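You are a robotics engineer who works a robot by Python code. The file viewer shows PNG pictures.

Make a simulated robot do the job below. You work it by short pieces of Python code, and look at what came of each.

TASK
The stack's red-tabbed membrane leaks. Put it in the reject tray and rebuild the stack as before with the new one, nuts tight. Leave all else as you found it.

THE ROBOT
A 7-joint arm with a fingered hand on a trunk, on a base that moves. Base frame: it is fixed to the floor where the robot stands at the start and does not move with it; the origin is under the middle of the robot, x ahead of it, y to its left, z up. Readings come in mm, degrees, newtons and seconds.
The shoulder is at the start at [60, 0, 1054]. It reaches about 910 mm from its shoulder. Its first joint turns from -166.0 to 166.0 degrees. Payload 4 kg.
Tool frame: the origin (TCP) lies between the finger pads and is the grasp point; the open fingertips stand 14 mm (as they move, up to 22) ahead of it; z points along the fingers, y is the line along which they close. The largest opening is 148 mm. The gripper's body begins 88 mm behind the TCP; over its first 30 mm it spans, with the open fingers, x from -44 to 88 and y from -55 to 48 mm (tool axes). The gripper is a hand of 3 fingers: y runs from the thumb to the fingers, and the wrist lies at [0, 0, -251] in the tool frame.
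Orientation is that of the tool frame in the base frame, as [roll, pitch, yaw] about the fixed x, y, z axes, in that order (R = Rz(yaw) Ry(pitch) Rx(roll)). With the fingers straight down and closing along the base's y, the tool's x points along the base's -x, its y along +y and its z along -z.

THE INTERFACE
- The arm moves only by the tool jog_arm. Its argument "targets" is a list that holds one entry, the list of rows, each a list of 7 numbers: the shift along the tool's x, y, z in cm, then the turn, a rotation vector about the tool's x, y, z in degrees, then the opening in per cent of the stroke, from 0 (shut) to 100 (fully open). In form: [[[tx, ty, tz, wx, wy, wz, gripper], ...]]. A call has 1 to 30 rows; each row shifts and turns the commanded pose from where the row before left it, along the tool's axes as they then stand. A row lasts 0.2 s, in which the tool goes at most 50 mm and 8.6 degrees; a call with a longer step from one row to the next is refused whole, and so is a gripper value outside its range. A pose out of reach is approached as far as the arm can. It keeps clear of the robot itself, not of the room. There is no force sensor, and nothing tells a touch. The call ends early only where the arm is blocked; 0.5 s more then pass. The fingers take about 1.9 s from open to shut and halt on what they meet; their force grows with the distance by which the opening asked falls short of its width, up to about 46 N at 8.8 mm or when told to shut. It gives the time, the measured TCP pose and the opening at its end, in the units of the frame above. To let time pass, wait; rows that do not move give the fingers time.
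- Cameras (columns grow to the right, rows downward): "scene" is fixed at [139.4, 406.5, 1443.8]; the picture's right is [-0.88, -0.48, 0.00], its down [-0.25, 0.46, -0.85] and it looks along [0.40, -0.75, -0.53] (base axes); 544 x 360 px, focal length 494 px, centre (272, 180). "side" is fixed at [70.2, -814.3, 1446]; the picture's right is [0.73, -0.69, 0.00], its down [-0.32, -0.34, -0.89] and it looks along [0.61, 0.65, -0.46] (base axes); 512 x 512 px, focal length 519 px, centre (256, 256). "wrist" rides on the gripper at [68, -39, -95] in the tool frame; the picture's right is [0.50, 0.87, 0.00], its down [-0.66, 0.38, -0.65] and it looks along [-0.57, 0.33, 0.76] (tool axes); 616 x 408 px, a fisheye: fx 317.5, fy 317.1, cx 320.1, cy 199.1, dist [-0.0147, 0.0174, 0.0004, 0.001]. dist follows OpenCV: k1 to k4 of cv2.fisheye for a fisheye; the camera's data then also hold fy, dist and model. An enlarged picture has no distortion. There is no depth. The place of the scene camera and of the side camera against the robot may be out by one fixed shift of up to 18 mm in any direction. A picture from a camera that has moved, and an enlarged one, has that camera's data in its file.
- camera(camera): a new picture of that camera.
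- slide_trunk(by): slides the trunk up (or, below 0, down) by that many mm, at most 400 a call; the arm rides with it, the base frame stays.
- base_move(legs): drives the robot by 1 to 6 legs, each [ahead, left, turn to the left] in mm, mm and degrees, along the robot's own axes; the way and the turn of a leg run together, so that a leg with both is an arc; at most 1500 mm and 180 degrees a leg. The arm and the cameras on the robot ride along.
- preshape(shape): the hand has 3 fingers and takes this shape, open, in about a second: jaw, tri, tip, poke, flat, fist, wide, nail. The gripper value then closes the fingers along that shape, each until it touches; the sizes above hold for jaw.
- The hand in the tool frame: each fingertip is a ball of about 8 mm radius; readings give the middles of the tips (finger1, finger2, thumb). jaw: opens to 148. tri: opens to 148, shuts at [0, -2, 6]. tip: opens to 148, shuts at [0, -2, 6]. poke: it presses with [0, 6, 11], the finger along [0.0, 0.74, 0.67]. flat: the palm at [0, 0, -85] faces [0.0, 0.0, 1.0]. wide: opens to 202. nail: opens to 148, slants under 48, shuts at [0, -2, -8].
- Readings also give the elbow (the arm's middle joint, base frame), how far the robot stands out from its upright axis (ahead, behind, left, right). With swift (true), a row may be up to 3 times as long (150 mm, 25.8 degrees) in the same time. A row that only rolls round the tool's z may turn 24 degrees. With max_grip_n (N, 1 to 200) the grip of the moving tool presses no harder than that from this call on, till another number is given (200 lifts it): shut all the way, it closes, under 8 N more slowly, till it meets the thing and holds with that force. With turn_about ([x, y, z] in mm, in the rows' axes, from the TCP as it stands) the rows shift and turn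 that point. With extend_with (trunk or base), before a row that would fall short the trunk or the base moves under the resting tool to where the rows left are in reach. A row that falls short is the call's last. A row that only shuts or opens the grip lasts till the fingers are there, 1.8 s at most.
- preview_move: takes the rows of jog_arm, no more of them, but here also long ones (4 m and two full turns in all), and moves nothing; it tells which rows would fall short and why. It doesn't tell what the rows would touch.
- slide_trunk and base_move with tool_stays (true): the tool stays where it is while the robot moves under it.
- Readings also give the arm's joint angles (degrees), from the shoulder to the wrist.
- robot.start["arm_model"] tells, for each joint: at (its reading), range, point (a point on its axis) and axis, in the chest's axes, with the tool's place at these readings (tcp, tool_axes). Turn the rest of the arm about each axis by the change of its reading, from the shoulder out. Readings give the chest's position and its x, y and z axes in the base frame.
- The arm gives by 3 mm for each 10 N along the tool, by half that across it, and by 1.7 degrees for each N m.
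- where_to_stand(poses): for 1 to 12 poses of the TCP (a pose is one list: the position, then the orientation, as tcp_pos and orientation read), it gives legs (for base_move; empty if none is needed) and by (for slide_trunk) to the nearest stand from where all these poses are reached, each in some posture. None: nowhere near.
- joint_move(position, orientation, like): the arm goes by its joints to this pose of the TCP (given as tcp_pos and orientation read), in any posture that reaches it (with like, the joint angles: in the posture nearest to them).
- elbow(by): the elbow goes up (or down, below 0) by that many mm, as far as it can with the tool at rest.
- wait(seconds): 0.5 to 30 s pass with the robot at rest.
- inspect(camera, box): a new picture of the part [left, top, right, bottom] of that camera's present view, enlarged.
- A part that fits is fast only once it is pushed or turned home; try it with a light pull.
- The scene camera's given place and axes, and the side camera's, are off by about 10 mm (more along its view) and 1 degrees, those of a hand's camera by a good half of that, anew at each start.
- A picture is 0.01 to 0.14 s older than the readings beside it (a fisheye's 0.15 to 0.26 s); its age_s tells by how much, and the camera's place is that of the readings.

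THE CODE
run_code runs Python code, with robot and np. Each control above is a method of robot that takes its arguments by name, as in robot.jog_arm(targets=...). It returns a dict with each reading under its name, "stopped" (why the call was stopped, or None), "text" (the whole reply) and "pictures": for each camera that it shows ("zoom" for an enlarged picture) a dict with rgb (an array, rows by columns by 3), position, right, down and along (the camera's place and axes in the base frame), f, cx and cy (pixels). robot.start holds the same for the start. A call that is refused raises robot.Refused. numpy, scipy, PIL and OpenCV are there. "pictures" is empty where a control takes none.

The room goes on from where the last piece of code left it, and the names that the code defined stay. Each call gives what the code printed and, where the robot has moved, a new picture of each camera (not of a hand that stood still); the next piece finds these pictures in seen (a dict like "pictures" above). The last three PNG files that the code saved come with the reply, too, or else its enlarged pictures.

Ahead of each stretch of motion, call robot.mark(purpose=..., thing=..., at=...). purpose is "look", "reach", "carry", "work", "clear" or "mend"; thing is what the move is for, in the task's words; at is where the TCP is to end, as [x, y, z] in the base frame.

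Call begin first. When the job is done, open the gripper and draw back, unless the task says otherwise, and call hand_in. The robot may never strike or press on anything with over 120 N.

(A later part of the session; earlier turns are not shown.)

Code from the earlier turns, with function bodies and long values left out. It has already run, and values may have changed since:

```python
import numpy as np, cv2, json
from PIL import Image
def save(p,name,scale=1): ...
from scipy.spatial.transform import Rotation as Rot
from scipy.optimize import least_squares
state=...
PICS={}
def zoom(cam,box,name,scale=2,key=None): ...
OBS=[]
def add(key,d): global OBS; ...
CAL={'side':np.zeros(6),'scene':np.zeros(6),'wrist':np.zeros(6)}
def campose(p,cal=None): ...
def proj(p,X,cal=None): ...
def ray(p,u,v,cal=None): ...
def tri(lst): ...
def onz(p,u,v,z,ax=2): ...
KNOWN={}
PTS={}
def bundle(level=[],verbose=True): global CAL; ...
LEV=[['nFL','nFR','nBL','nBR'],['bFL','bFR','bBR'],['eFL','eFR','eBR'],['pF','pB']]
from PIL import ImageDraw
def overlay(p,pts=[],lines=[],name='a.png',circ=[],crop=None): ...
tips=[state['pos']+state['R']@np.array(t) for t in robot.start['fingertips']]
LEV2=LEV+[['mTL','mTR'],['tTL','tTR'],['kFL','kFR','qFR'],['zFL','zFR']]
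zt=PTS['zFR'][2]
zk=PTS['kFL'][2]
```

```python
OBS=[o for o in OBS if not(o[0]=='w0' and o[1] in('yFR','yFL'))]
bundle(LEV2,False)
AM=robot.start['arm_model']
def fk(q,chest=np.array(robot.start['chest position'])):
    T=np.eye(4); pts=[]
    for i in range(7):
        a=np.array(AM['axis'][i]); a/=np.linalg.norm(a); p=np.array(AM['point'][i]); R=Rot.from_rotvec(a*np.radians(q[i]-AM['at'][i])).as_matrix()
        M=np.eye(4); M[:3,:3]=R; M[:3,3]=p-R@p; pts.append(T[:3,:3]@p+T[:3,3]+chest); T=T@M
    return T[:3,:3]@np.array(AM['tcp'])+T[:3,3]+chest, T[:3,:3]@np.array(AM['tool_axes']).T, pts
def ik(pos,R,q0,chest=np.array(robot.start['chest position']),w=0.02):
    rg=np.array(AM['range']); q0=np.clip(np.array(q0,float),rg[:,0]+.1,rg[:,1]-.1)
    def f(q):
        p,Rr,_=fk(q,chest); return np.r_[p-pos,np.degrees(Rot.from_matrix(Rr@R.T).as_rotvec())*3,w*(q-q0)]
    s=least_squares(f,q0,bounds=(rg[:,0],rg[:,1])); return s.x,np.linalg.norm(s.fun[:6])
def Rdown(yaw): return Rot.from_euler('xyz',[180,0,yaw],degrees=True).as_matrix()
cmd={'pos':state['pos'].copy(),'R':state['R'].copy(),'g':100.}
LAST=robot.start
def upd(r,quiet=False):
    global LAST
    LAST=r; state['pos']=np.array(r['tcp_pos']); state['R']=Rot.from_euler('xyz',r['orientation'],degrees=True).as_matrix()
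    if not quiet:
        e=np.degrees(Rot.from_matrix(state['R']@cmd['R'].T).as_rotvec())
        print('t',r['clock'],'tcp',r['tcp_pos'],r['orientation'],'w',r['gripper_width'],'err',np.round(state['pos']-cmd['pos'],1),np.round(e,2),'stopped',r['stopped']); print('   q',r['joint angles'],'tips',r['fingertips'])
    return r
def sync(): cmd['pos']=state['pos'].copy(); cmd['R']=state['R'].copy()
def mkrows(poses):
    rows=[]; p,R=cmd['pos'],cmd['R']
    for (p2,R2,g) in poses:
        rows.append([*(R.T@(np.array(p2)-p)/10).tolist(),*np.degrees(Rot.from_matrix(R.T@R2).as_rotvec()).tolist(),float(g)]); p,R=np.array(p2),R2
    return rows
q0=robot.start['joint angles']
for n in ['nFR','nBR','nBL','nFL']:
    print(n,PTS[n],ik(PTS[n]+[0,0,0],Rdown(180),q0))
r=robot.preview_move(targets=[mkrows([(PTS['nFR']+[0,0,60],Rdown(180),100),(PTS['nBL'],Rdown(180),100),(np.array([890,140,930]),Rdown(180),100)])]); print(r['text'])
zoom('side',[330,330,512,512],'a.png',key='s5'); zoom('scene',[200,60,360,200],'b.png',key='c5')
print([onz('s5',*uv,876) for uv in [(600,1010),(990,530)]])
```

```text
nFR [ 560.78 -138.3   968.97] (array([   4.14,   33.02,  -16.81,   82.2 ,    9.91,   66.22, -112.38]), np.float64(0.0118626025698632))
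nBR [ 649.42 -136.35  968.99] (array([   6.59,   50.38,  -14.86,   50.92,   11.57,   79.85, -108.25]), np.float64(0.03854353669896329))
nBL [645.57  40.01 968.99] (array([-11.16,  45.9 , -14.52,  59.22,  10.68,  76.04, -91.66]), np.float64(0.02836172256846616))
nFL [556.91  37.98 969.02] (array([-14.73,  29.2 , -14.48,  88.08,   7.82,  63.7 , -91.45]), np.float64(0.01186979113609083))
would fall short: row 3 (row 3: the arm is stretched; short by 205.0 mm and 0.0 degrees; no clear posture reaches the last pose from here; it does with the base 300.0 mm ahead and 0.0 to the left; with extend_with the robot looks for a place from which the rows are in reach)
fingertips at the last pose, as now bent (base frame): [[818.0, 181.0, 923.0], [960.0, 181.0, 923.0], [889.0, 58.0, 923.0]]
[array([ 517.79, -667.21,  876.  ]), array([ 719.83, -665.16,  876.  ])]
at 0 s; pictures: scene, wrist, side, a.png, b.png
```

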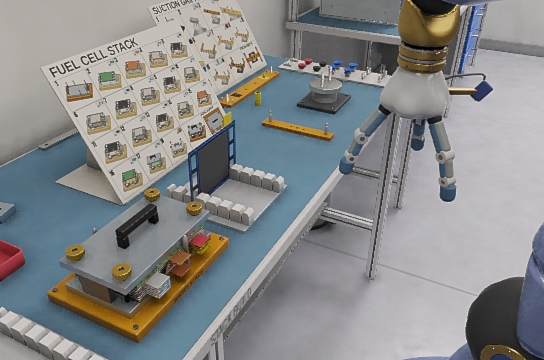

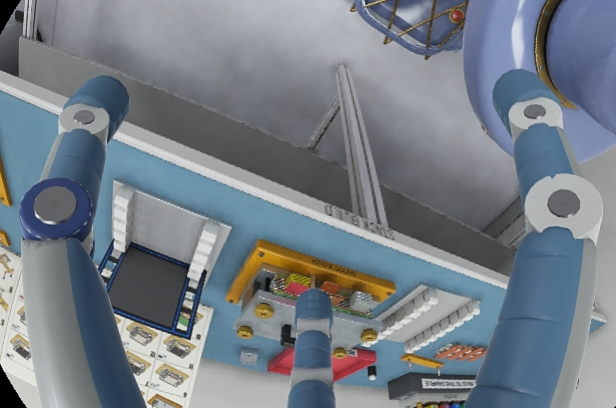

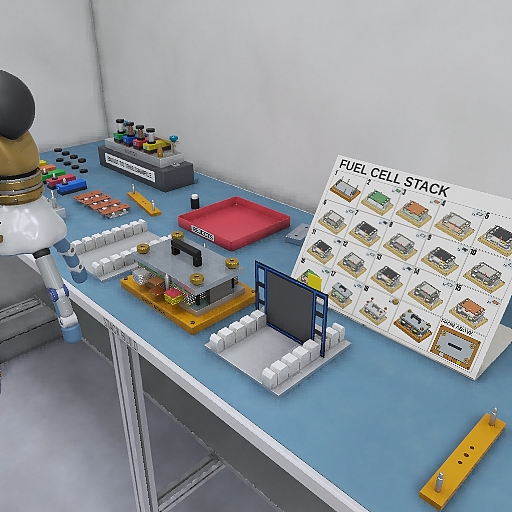

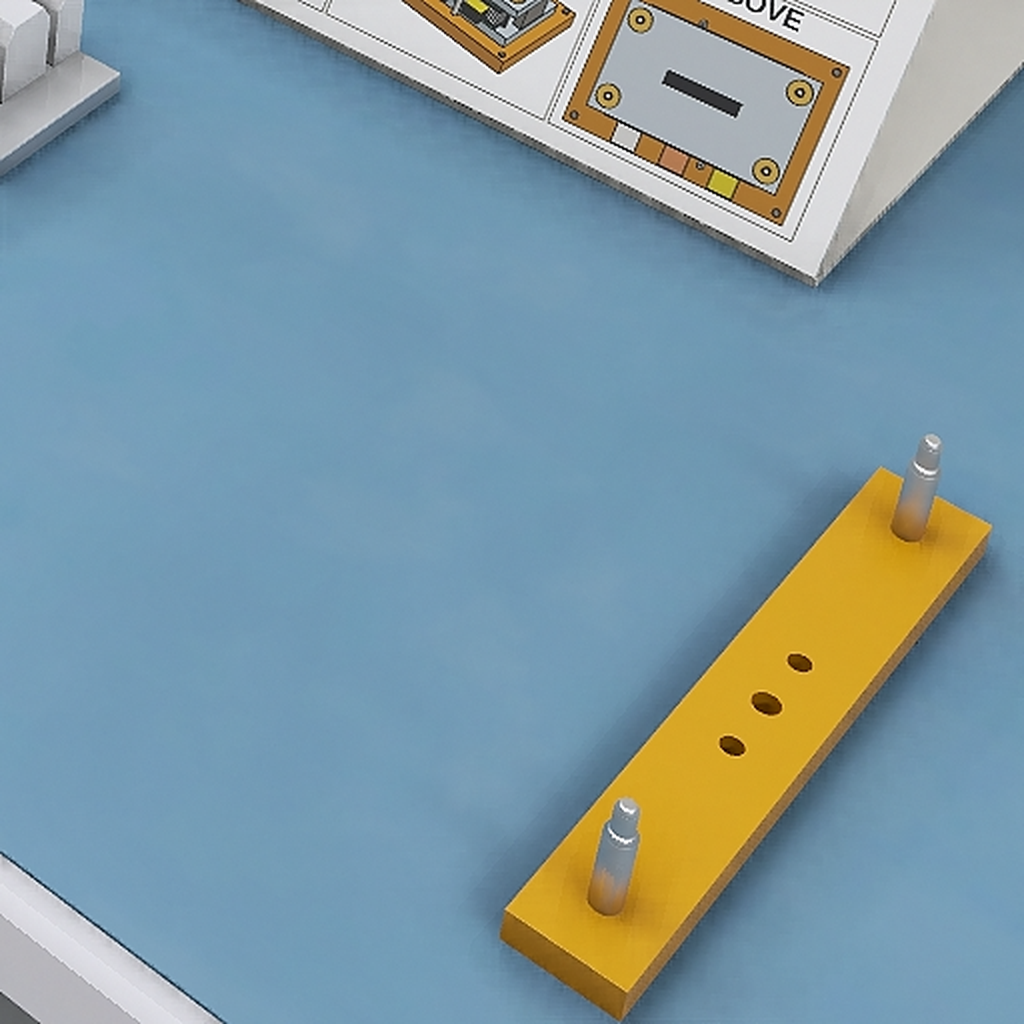

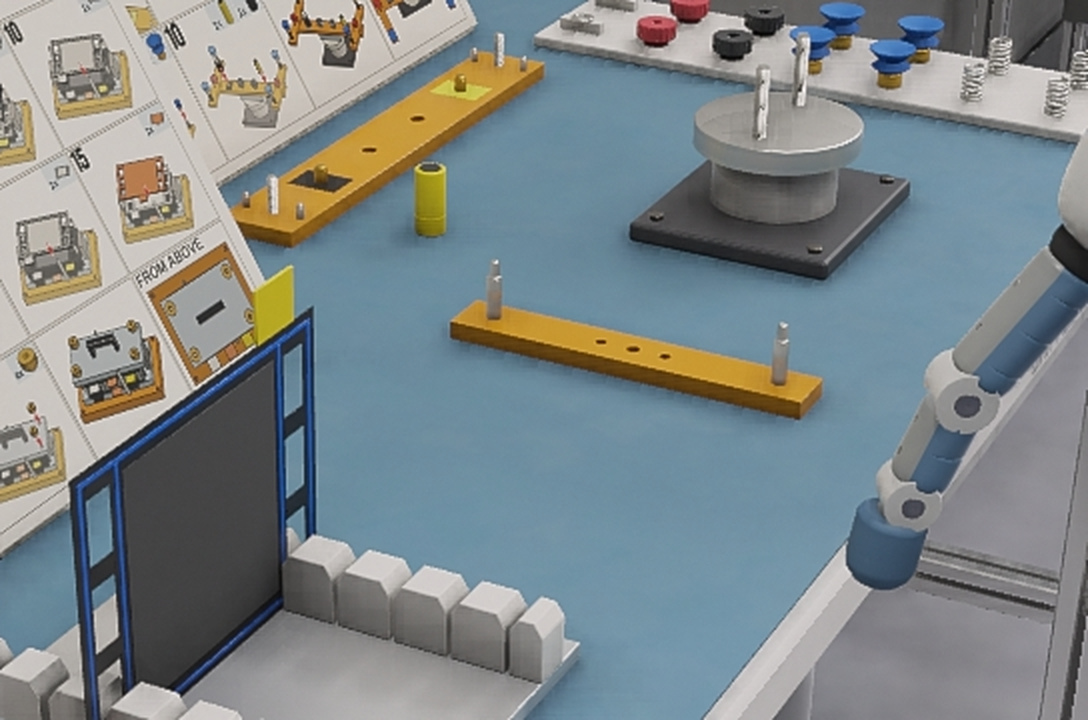

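```python
def seg(p0,R0,g0,p1,R1,g1,step=35,dang=8.0,n=None,ease=False):
    rv=Rot.from_matrix(R0.T@R1).as_rotvec(); d=np.linalg.norm(np.array(p1)-p0)
    k=1.5 if ease else 1
    if n is None: n=max(1,int(np.ceil(max(k*d/step,np.degrees(np.linalg.norm(rv))/dang)-1e-6)))
    out=[]
    for i in range(1,n+1):
        s=i/n; sp=3*s*s-2*s**3 if ease else s
        out.append((p0+(np.array(p1)-p0)*sp,R0@Rot.from_rotvec(rv*s).as_matrix(),g0+(g1-g0)*s))
    return out
def run(poses,quiet=False,**kw):
    r=None
    for i in range(0,len(poses),30):
        ch=poses[i:i+30]; r=robot.jog_arm(targets=[mkrows(ch)],**kw)
        cmd['pos'],cmd['R'],cmd['g']=np.array(ch[-1][0],float),ch[-1][1],ch[-1][2]
        upd(r,quiet or i+30<len(poses))
        if r['stopped']: print('STOPPED',r['text']); raise RuntimeError('stopped')
    return r
def plan(*wps):
    p,R,g=cmd['pos'],cmd['R'],cmd['g']; out=[]
    for w in wps:
        w=dict(w); p1=np.array(w.pop('p',p),float); R1=w.pop('R',R); g1=w.pop('g',g)
        out+=seg(p,R,g,p1,R1,g1,**w); p,R,g=p1,R1,g1
    return out
def go(*wps,**kw): return run(plan(*wps),**kw)
def G(w): return float(np.clip(w/148*100,0,100))
def wz(X,half,name,key=None,scale=2,cam='wrist'):
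    """enlarge around 3D point(s)"""
    p=dict(robot.camera(camera=cam)['pictures'][cam]); p['cam']=cam; p['scale']=1
    uv=proj(p,np.array(X)); lo=uv.min(0)-half; hi=uv.max(0)+half; H,W=p['rgb'].shape[:2]
    box=[max(0,lo[0]),max(0,lo[1]),min(W,hi[0]),min(H,hi[1])]
    return zoom(cam,box,name,scale,key)
def show(key,names,name):
    p=PICS[key]; print(key,{n:tuple(np.round(proj(p,PTS[n])[0]).astype(int).tolist()) for n in names}); save(p,name,p['scale'])
NUTS=['nFL','nFR','nBL','nBR']
robot.mark(purpose='reach',thing='front right nut',at=[561,-138,970])
go(dict(p=[440,-165,1075],R=Rdown(100),g=75))
wz([PTS[n] for n in NUTS+['bFL','bFR']],15,'a.png',key='w3')
go(dict(p=[525,-145,1050],R=Rdown(0),g=50))
wz([PTS[n] for n in NUTS+['bFL','bFR']],15,'b.png',key='w4')
show('w3',NUTS+['bFL','bFR','pF','eFR','rFR'],'a.png'); show('w4',NUTS+['bFL','bFR','pF','eFR','rFR'],'b.png')
```

```text
t 2.5 tcp [437.9, -165.7, 1073.4] [-179.8, 0.2, 100.0] w 102.7 err [-2.1 -0.7 -1.6] [-0.23  0.16 -0.  ] stopped None
   q [8.0, 10.2, -17.8, 96.3, 2.9, 74.1, -36.3] tips [[51.0, 29.9, 6.1], [-51.1, 29.8, 6.9], [0.9, -60.9, 6.1]]
t 5.7 tcp [523.1, -145.1, 1050.8] [179.9, 0.1, -0.1] w 75.1 err [-1.9 -0.1  0.8] [-0.1  0.1 -0.1] stopped None
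   q [-3.2, 25.0, -28.9, 82.4, 12.1, 75.8, 63.7] tips [[38.9, 22.9, 6.9], [-39.6, 22.9, 6.8], [-0.7, -44.4, 6.2]]
w3 {'nFL': (1101, 274), 'nFR': (237, 926), 'nBL': (1165, 613), 'nBR': (395, 1066), 'bFL': (849, 20), 'bFR': (45, 805), 'pF': (381, 686), 'eFR': (136, 902), 'rFR': (163, 728)}
w4 {'nFL': (-39, 107), 'nFR': (957, 720), 'nBL': (-418, -1632), 'nBR': (1251, 171), 'bFL': (177, 356), 'bFR': (954, 800), 'pF': (678, 670), 'eFR': (971, 804), 'rFR': (817, 795)}
at 6 s; pictures: scene, wrist, side, a.png, b.png
```

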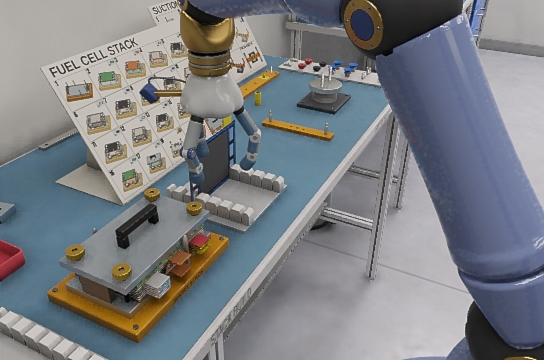

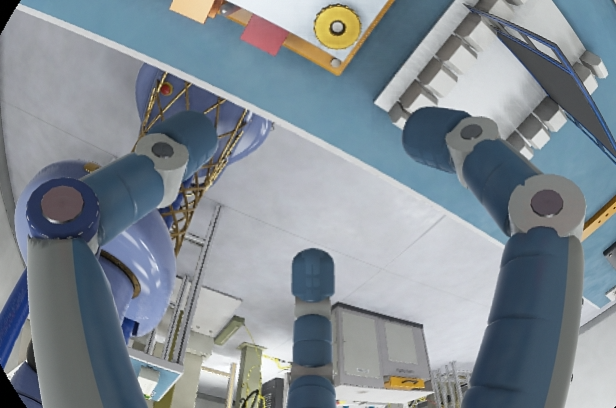

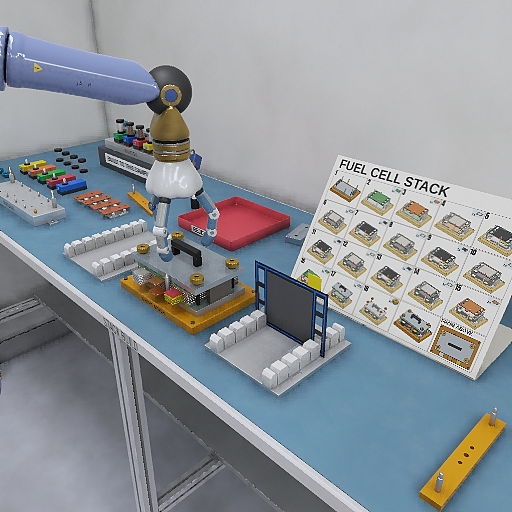

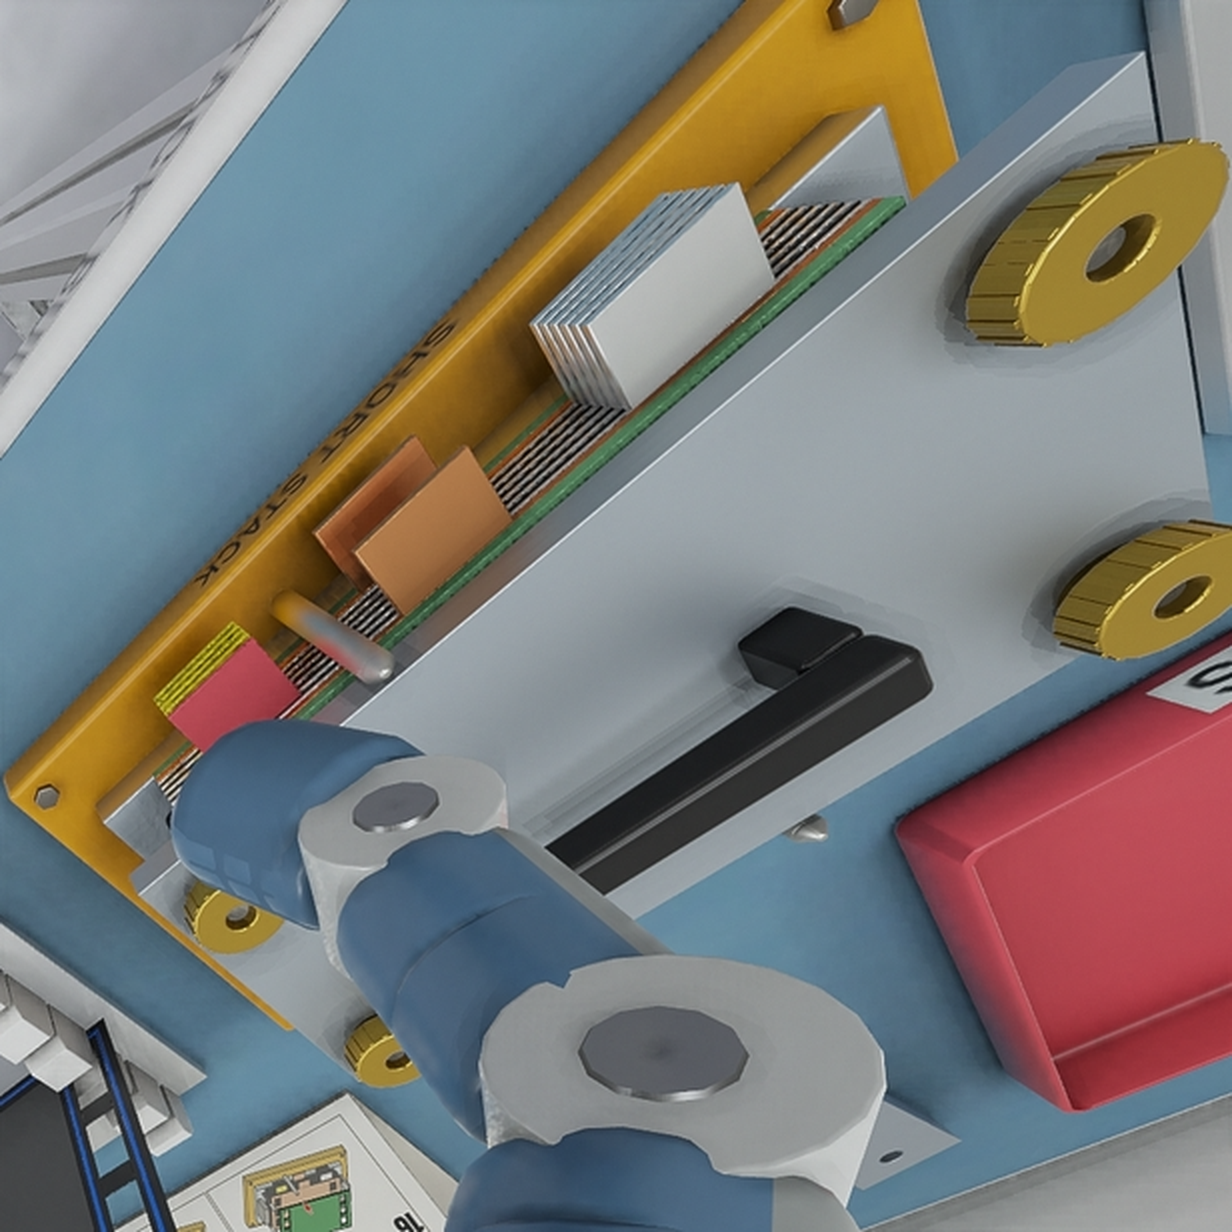

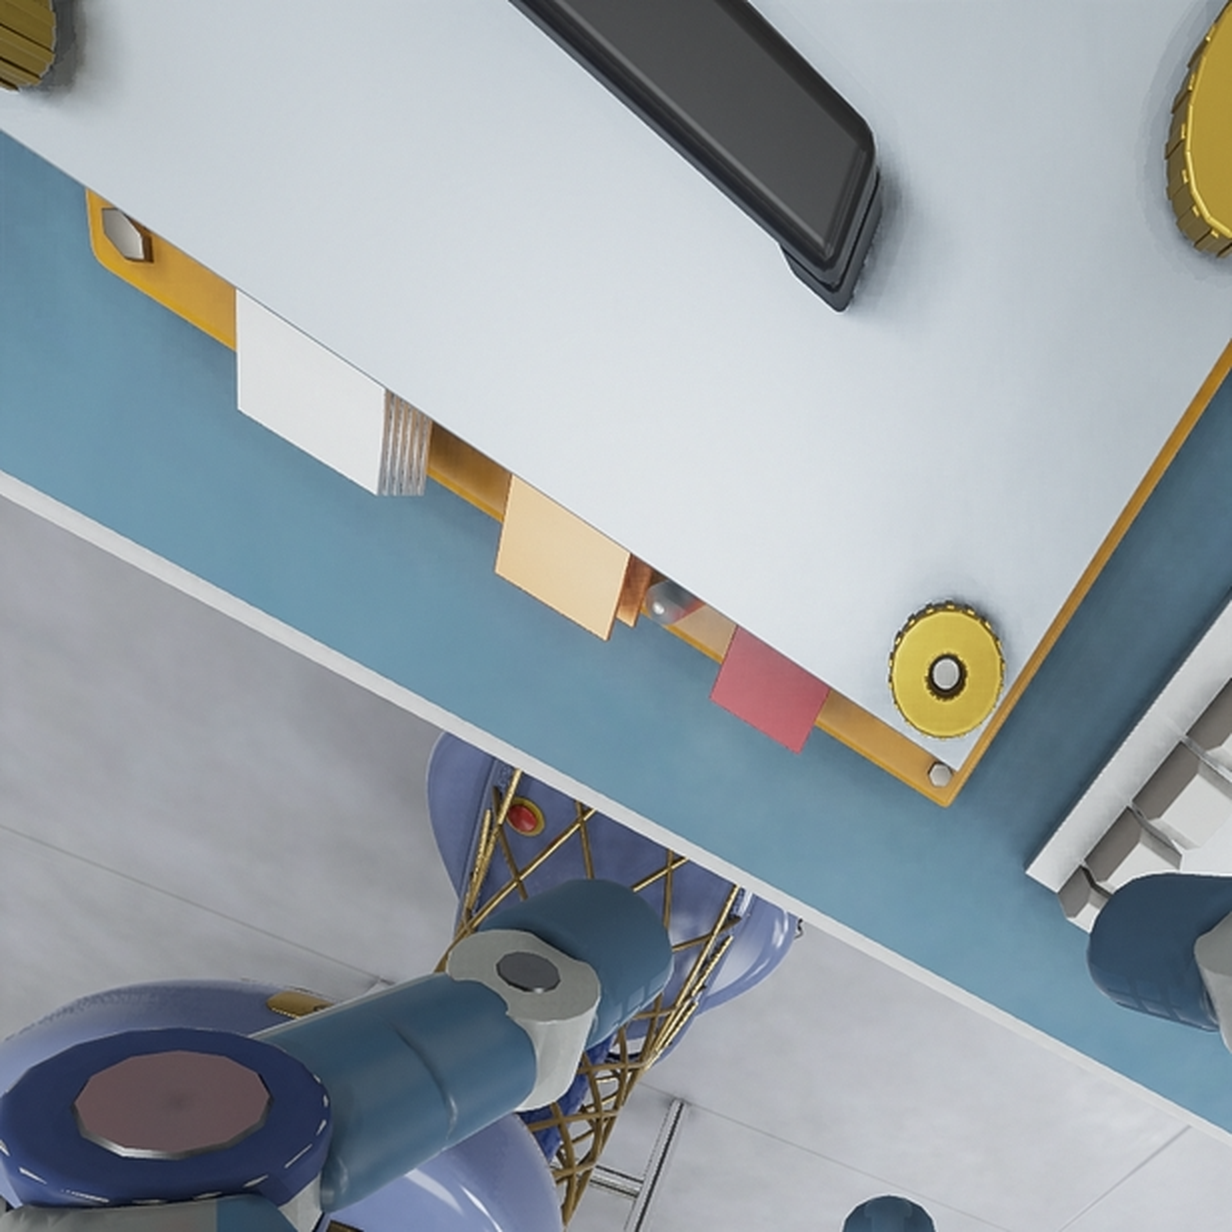

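```python
add('w3',dict(nFL=(1120,248),nBL=(1183,598),nFR=(240,916),bFR=(46,797),pF=(386,676),pB=(823,830),gFL=(739,183),gFR=(588,324),cFL=(469,447),cFR=(355,550),rFL=(250,638),rFR=(168,716),eFL=(1144,53),lFL=(880,107),lFR=(101,822),rBL=(301,696)))
add('w4',dict(nFR=(947,676),bFR=(939,773),bFL=(123,236),gFL=(237,408),gFR=(377,494),cFL=(496,571),cFR=(608,641),rFL=(710,697),rFR=(799,754),eFR=(958,770),kFL=(1028,873)))
VIEW={}
def vid(p): return tuple(np.round(p['position'],1)) if p['cam']=='wrist' else None
def campose(p,cal=None):
    cal=CAL if cal is None else cal
    c=cal[p['cam']]
    if '_Rc' not in p:
        Rc=np.array([p['right'],p['down'],p['along']]).T; U,_,Vt=np.linalg.svd(Rc); p['_Rc']=U@Vt
    Rc=p['_Rc']; o=p['position']+Rc@c[:3]; Rc=Rc@Rot.from_rotvec(np.radians(c[3:6])).as_matrix()
    v=cal.get(vid(p))
    if v is not None:
        dR=Rot.from_rotvec(np.radians(v[3:])).as_matrix(); o=p['tcp']+v[:3]+dR@(o-p['tcp']); Rc=dR@Rc
    return o,Rc
def bundle(level=[],verbose=True,sv=(0.5,0.12),only=None):
    global CAL
    names=sorted({o[1] for o in OBS if o[1] not in KNOWN and len({vid(PICS[q[0]]) or PICS[q[0]]['cam'] for q in OBS if q[1]==o[1]})>=2})
    X0=[PTS[n] if n in PTS else tri([(o[0],o[2],o[3]) for o in OBS if o[1]==n]) for n in names]
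    keys=sorted({o[0] for o in OBS})
    cams=['side','scene','wrist']+sorted({vid(PICS[k]) for k in keys if vid(PICS[k])})
    nc=6*len(cams)
    x0=np.r_[np.concatenate([CAL.get(c,np.zeros(6)) for c in cams]),np.ravel(X0)]
    grp={k:[o for o in OBS if o[0]==k and (o[1] in names or o[1] in KNOWN)] for k in keys}
    def f(x,show=False):
        cal={c:x[6*i:6*i+6] for i,c in enumerate(cams)}
        P=dict(zip(names,x[nc:].reshape(-1,3))); P.update({k:v[0] for k,v in KNOWN.items()})
        res=[]
        for k,g in grp.items():
            if not g: continue
            p=PICS[k]; XX=np.array([P[o[1]] for o in g])
            e=proj(p,XX,cal)-np.array([o[2:] for o in g])
            mmpp=np.linalg.norm(XX-p['position'],axis=1)/(p['f']*p['scale'])
            s=np.hypot(1.5,np.array([KNOWN[o[1]][1] if o[1] in KNOWN else 0.2 for o in g])/mmpp)
            if show: print(k,'rms %.1f'%np.sqrt((e**2).mean()),[(o[1],np.round(ee).tolist()) for o,ee,ss in zip(g,e,s) if np.abs(ee).max()>2.5*ss],end='; ')
            res.append((e/s[:,None]).ravel())
        for c in cams:
            s=np.array([12,12,16,1,1,1]) if c in('side','scene') else np.array([4,4,5,.6,.6,.6]) if c=='wrist' else np.repeat(sv,3)
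            res.append(cal[c]/s)
        for g in level:
            z=np.array([P[n][2] for n in g if n in P]); res.append((z-z.mean())/0.2)
        return np.concatenate(res)
    s=least_squares(f,x0,loss='soft_l1',f_scale=2)
    CAL={c:s.x[6*i:6*i+6].copy() for i,c in enumerate(cams)}
    PTS.update(dict(zip(names,s.x[nc:].reshape(-1,3))))
    C=np.linalg.inv(s.jac.T@s.jac); sd=np.sqrt(np.diag(C))
    if verbose:
        f(s.x,True); print()
        for i,c in enumerate(cams): print(c if isinstance(c,str) else 'view',np.round(CAL[c],2),np.round(sd[6*i:6*i+6],1) if isinstance(c,str) else '')
        for i,n in enumerate(names):
            if only is None or n in only: print(n,np.round(PTS[n],1),np.round(sd[nc+3*i:nc+3*i+3],1))
bundle(LEV2)
p=zoom('side',[130,160,240,280],'a.png',key='s6'); 
def tipsW(r=None):
    r=r or LAST; return [state['pos']+state['R']@np.array(t) for t in r['fingertips']]
overlay('s6',tipsW(),circ=[(t,8) for t in tipsW()],name='a.png')
p=zoom('scene',[165,100,285,220],None,key='c6'); overlay('c6',tipsW(),circ=[(t,8) for t in tipsW()],name='b.png')
p=zoom('wrist',[130,80,500,330],None,key='w4h'); overlay('w4h',tipsW(),circ=[(t,8) for t in tipsW()],name='c.png')
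```

```text
c0 rms 1.0 []; c1 rms 0.9 []; s0 rms 1.2 []; s1 rms 0.9 []; s2 rms 1.3 []; s4 rms 1.2 []; w0 rms 1.1 []; w1 rms 0.9 []; w2 rms 0.7 []; w3 rms 1.2 []; w4 rms 1.0 []; 
side [ -6.06   3.46 -15.86  -0.     0.86   0.37] [3.9 4.3 5.  0.1 0.3 0.2]
scene [ -2.13   4.11 -11.76   0.09   1.11  -0.27] [4.2 4.5 5.1 0.2 0.3 0.2]
wrist [ 5.62  2.64  3.02 -0.46 -0.47  0.6 ] [1.  3.  3.4 0.1 0.2 0.2]
view [ 0.04 -0.37  0.09  0.01 -0.03 -0.19] 
view [ 0.31  0.46 -0.14  0.06 -0.04 -0.14] 
view [-0.34 -0.08  0.05  0.06  0.03  2.52] 
bBR [ 691.6 -159.7  891.8] [1.8 1.4 4.6]
bFL [530.6  68.9 891.8] [1.6 1.8 4.6]
bFR [ 532.2 -161.   891.8] [0.9 0.8 4.6]
cFL [522.7 -32.3 932.2] [1.2 1.2 4.5]
cFR [522.8 -60.1 932.3] [1.1 1.1 4.5]
eBR [ 676.2 -151.2  950.3] [1.8 1.4 4.5]
eFL [546.9  60.7 950.3] [1.6 1.8 4.5]
eFR [ 548.5 -152.6  950.2] [0.9 0.8 4.5]
gFL [522.5  22.8 930.1] [1.4 1.5 4.5]
gFR [522.6  -5.1 930.4] [1.3 1.4 4.5]
kFL [ 515.6 -214.8  877.1] [0.8 0.7 4.6]
kFR [ 517.7 -397.5  877. ] [1.3 1.3 4.6]
lFL [546.9  60.2 902.7] [1.6 1.8 4.6]
lFR [ 548.3 -152.9  903.4] [1.  0.9 4.6]
mTL [ 637.7 -220.1 1006.8] [1.5 1.2 4.4]
mTR [ 639.1 -389.1 1006.7] [1.8 1.6 4.4]
nBL [656.1  45.  965.6] [2.  1.9 4.5]
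nBR [ 657.3 -134.5  965.6] [1.6 1.3 4.5]
nFL [565.7  43.9 965.6] [1.6 1.7 4.5]
nFR [ 566.9 -135.5  965.6] [1.  0.9 4.5]
pB [680.1 -17.1 954.3] [2.  1.7 4.5]
pF [542.1 -73.2 954.4] [1.1 1.1 4.5]
qFR [499.8 122.2 877. ] [1.9 2.3 4.6]
rBL [546.3 -87.6 928.3] [1.1 1.1 4.5]
rBR [ 545.8 -115.2  928.1] [1.1 1.1 4.5]
rFL [522.7 -87.7 927.9] [1.  1.  4.5]
rFR [ 522.8 -115.1  928. ] [0.9 0.8 4.5]
tTL [ 637.8 -346.3 1031.5] [1.7 1.5 4.4]
tTR [ 638.2 -373.8 1031.6] [1.7 1.6 4.4]
zFL [521.2  77.  870.5] [1.6 1.9 4.7]
zFR [ 523.9 -169.6  870.7] [1.  0.9 4.7]
at 6 s; pictures: a.png, b.png, c.png
```

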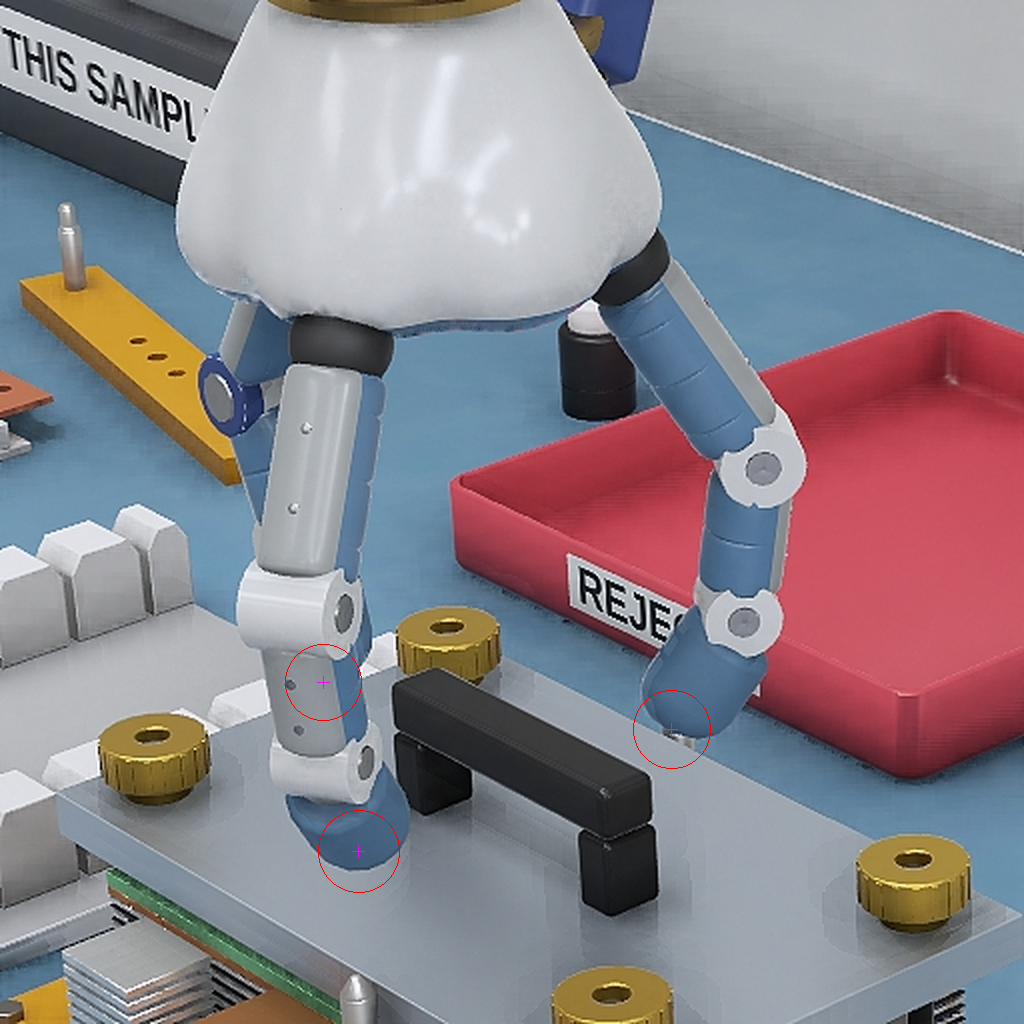

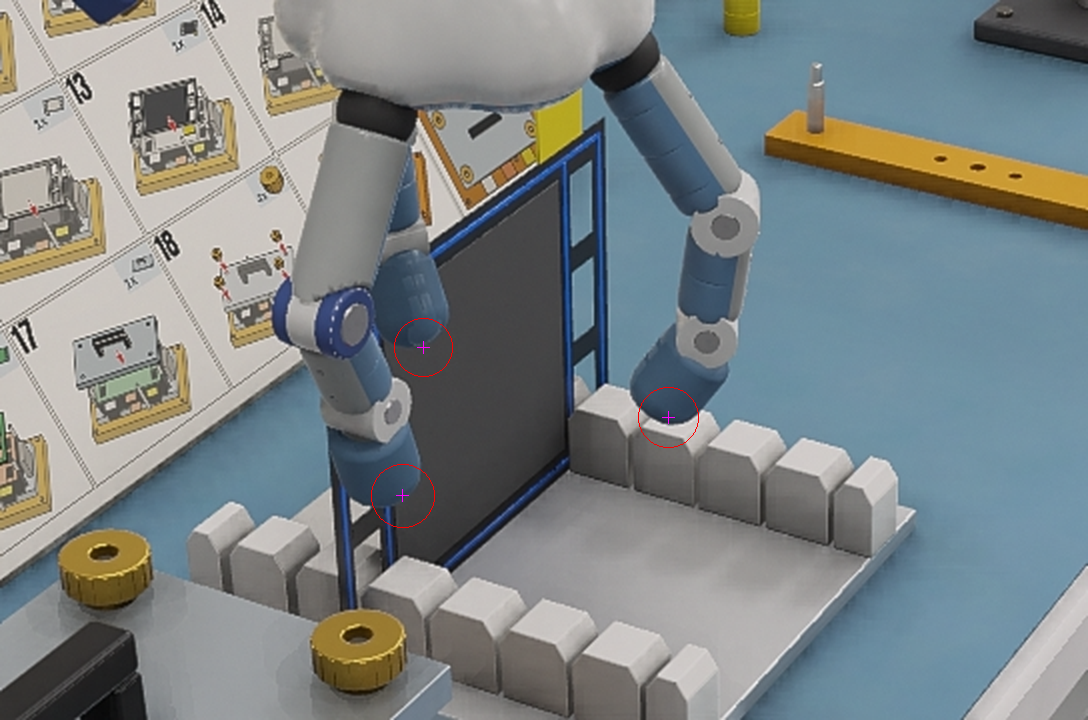

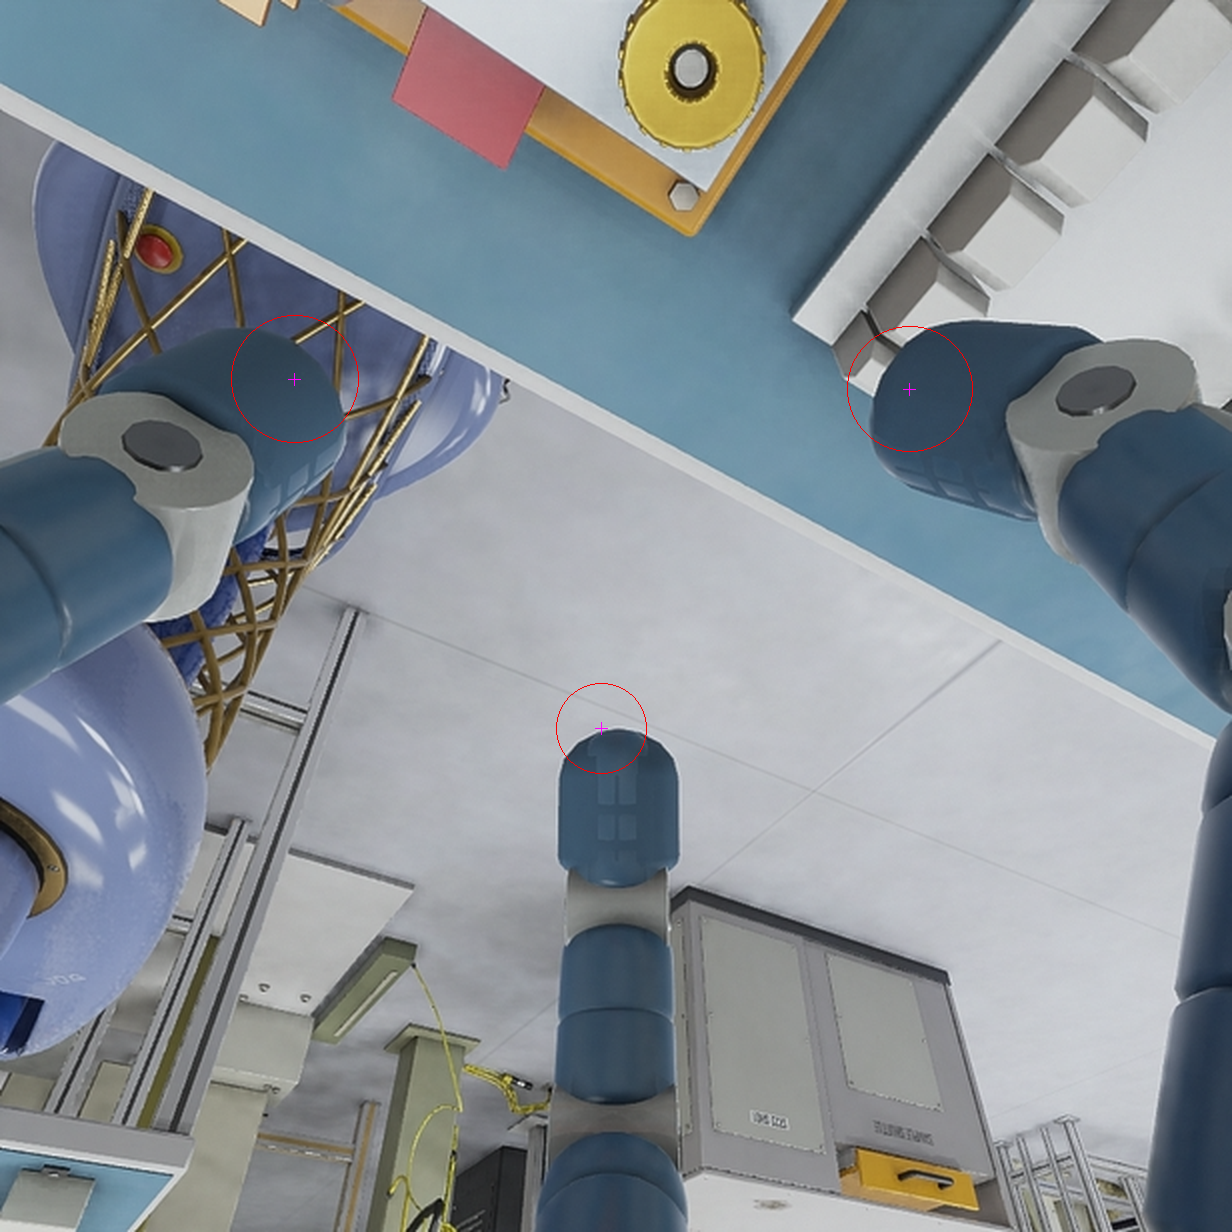

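```python
print(PICS['w4']['age_s'],PICS['w4h']['age_s'],PICS['w4']['position'],PICS['w4h']['position'])
p=wz([PTS[n] for n in NUTS+['bFL','bFR']],15,'b.png',key='w4b')
print(p['position'],p['right'],PICS['w4']['right'],p['age_s'],p['f'],p['cx'],p['cy'],PICS['w4']['f'],PICS['w4']['cx'],PICS['w4']['cy'])
p=zoom('wrist',[150,0,420,130],'a.png',key='w4c')
c2={k:v for k,v in CAL.items() if isinstance(k,str)}
for n in ['nFR','rFL','rFR','cFR','kFL','eFR']: print(n,proj(p,PTS[n],c2),proj(p,PTS[n]))
```

```text
0.243 0.243 [ 591.8 -106.2 1145. ] [ 591.8 -106.2 1145. ]
Traceback (most recent call last):
  File "code14", line 3, in <module>
    p=wz([PTS[n] for n in NUTS+['bFL','bFR']],15,'b.png',key='w4b')
  File "code12", line 30, in wz
    uv=proj(p,np.array(X)); lo=uv.min(0)-half; hi=uv.max(0)+half; H,W=p['rgb'].shape[:2]
  File "code7", line 18, in proj
    o,Rc=campose(p,cal); q=(np.atleast_2d(X)-o)@Rc
         ~~~~~~~^^^^^^^
  File "code13", line 14, in campose
    dR=Rot.from_rotvec(np.radians(v[3:])).as_matrix(); o=p['tcp']+v[:3]+dR@(o-p['tcp']); Rc=dR@Rc
                                                         ~^^^^^^^
KeyError: 'tcp'
at 6 s; pictures: none, as the robot has not moved
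```

```python
def full(cam,key=None,name=None,scale=2):
    p=dict(robot.camera(camera=cam)['pictures'][cam]); p['cam']=cam; p['scale']=scale; p['tcp']=state['pos'].copy(); p['Rt']=state['R'].copy()
    if key: PICS[key]=p
    if name: save(p,name,scale)
    return p
def wz(X,half,name,key=None,scale=2,cam='wrist'):
    p=full(cam,scale=1)
    uv=proj(p,np.array(X)); lo=uv.min(0)-half; hi=uv.max(0)+half; H,W=p['rgb'].shape[:2]
    box=[max(0,lo[0]),max(0,lo[1]),min(W,hi[0]),min(H,hi[1])]
    return zoom(cam,box,name,scale,key)
p=zoom('wrist',[150,0,420,130],'a.png',key='w4c')
c2={k:v for k,v in CAL.items() if isinstance(k,str)}
for n in ['nFR','rFL','rFR','cFR','kFL','eFR']: print(n,proj(p,PTS[n],c2),proj(p,PTS[n]))
print(p['position'],p['right'],p['down'],p['along'],p['age_s']); print(state['R']@np.array([.5,.866,0]),state['pos']+state['R']@np.array([68,-39,-95]))
for k in ['w0','w3','w4']:
    q=PICS[k]; print(k,q['Rt'].T@(q['position']-q['tcp']),q['Rt'].T@q['right'],q['Rt'].T@q['along'],q['age_s'],q['f'],q['cx'],q['cy'])
print(CAL.keys())
```

```text
nFR [[855.91 524.04]] [[870.97 526.33]]
rFL [[474.16 582.02]] [[480.37 565.3 ]]
rFR [[622.34 665.18]] [[626.59 656.17]]
cFR [[301.76 494.63]] [[308.9  468.18]]
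kFL [[1012.01  842.42]] [[1004.7   850.87]]
eFR [[884.13 678.63]] [[890.23 681.97]]
[ 591.8 -106.2 1145. ] [ 0.5  -0.87  0.  ] [-0.66 -0.38  0.65] [-0.57 -0.33 -0.76] 0.243
[ 0.5  -0.87  0.  ] [ 591.33 -106.05 1145.61]
w0 [ 68.63 -39.32 -93.8 ] [ 0.5   0.87 -0.  ] [-0.57  0.33  0.76] 0.252 931.0 344.7 -49.9
w3 [ 67.16 -39.31 -95.6 ] [ 0.5   0.87 -0.  ] [-0.57  0.33  0.76] 0.23 413.6 -76.7 518.5
w4 [ 68.47 -38.86 -94.39] [0.5  0.87 0.  ] [-0.57  0.33  0.76] 0.243 342.5 451.8 544.2
dict_keys(['side', 'scene', 'wrist', (np.float64(182.3), np.float64(-266.3), np.float64(1172.7)), (np.float64(387.8), np.float64(-106.0), np.float64(1168.9)), (np.float64(591.8), np.float64(-106.2), np.float64(1145.0))])
at 6 s; pictures: a.png
```

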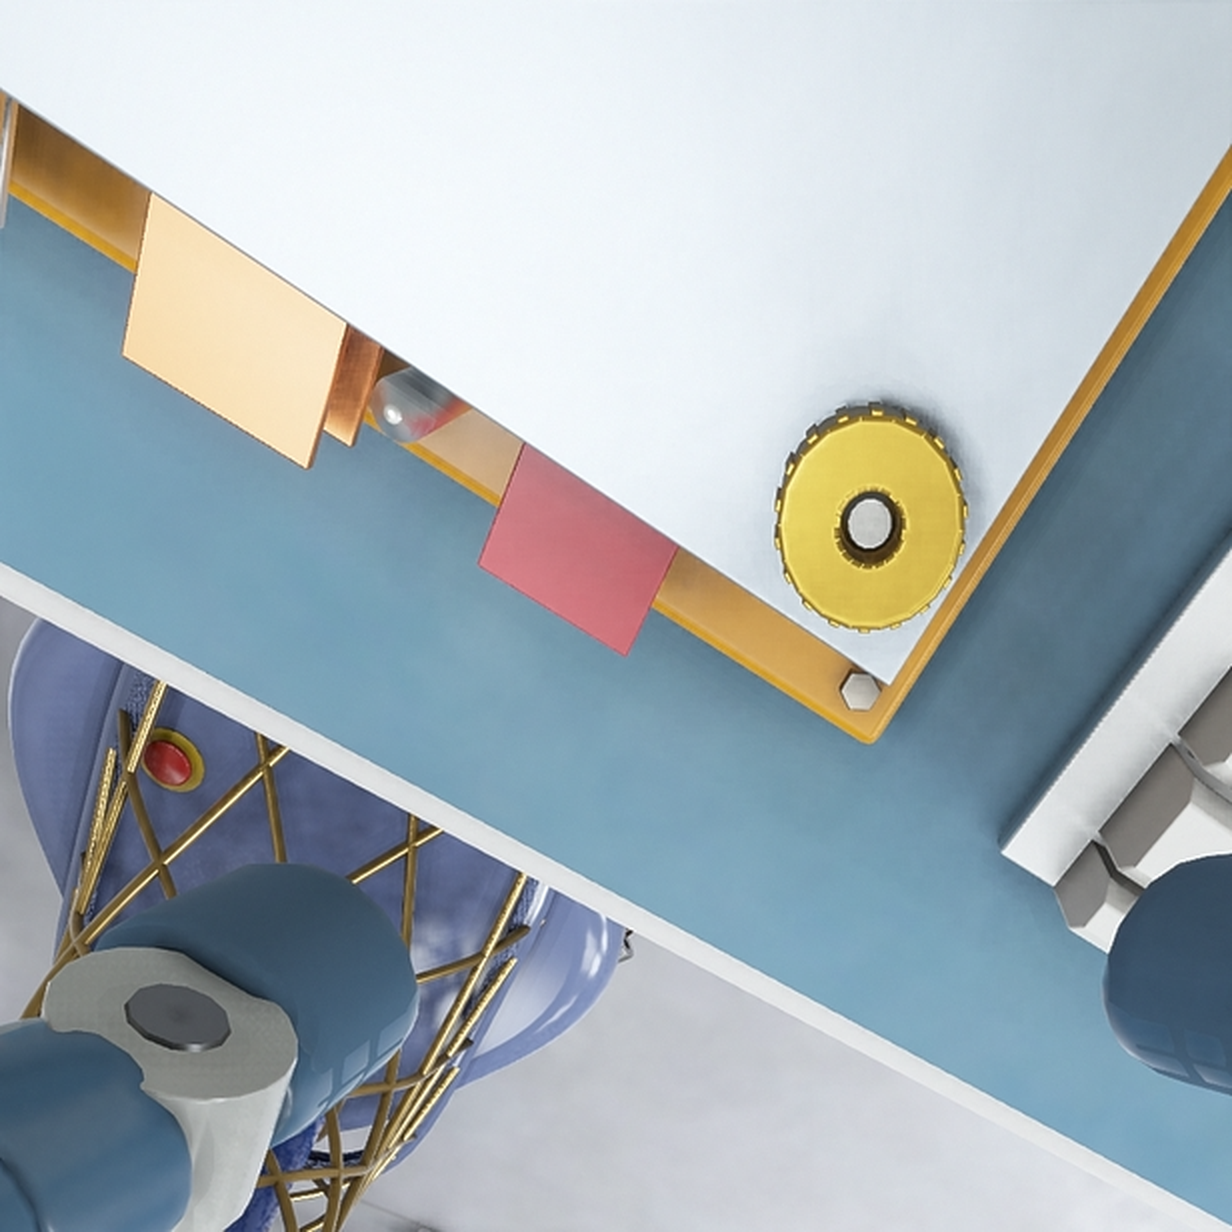

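```python
STALE={vid(PICS['w3']),vid(PICS['w4'])}
for k in ['w3','w4']: PICS[k]['stale']=True
upd(robot.wait(seconds=0.5))
def vid(p): return (*[float(x) for x in np.round(p['position'],1)],p.get('stale',False)) if p['cam']=='wrist' else None
p=zoom('wrist',[100,0,420,130],'a.png',key='w5'); print(p['position'])
p=zoom('side',[150,190,230,270],'b.png',key='s6')
p=zoom('scene',[170,130,270,210],'c.png',key='c6')
```

```text
t 6.2 tcp [522.9, -145.2, 1051.2] [-180.0, 0.0, 0.2] w 75.1 err [-2.1 -0.2  1.2] [0.  0.  0.2] stopped None
   q [-3.2, 24.9, -28.9, 82.5, 12.1, 75.7, 63.5] tips [[38.9, 22.9, 6.9], [-39.6, 22.9, 6.8], [-0.7, -44.4, 6.2]]
[ 590.8 -104.6 1143.8]
at 6 s; pictures: scene, wrist, side, a.png, b.png, c.png
```

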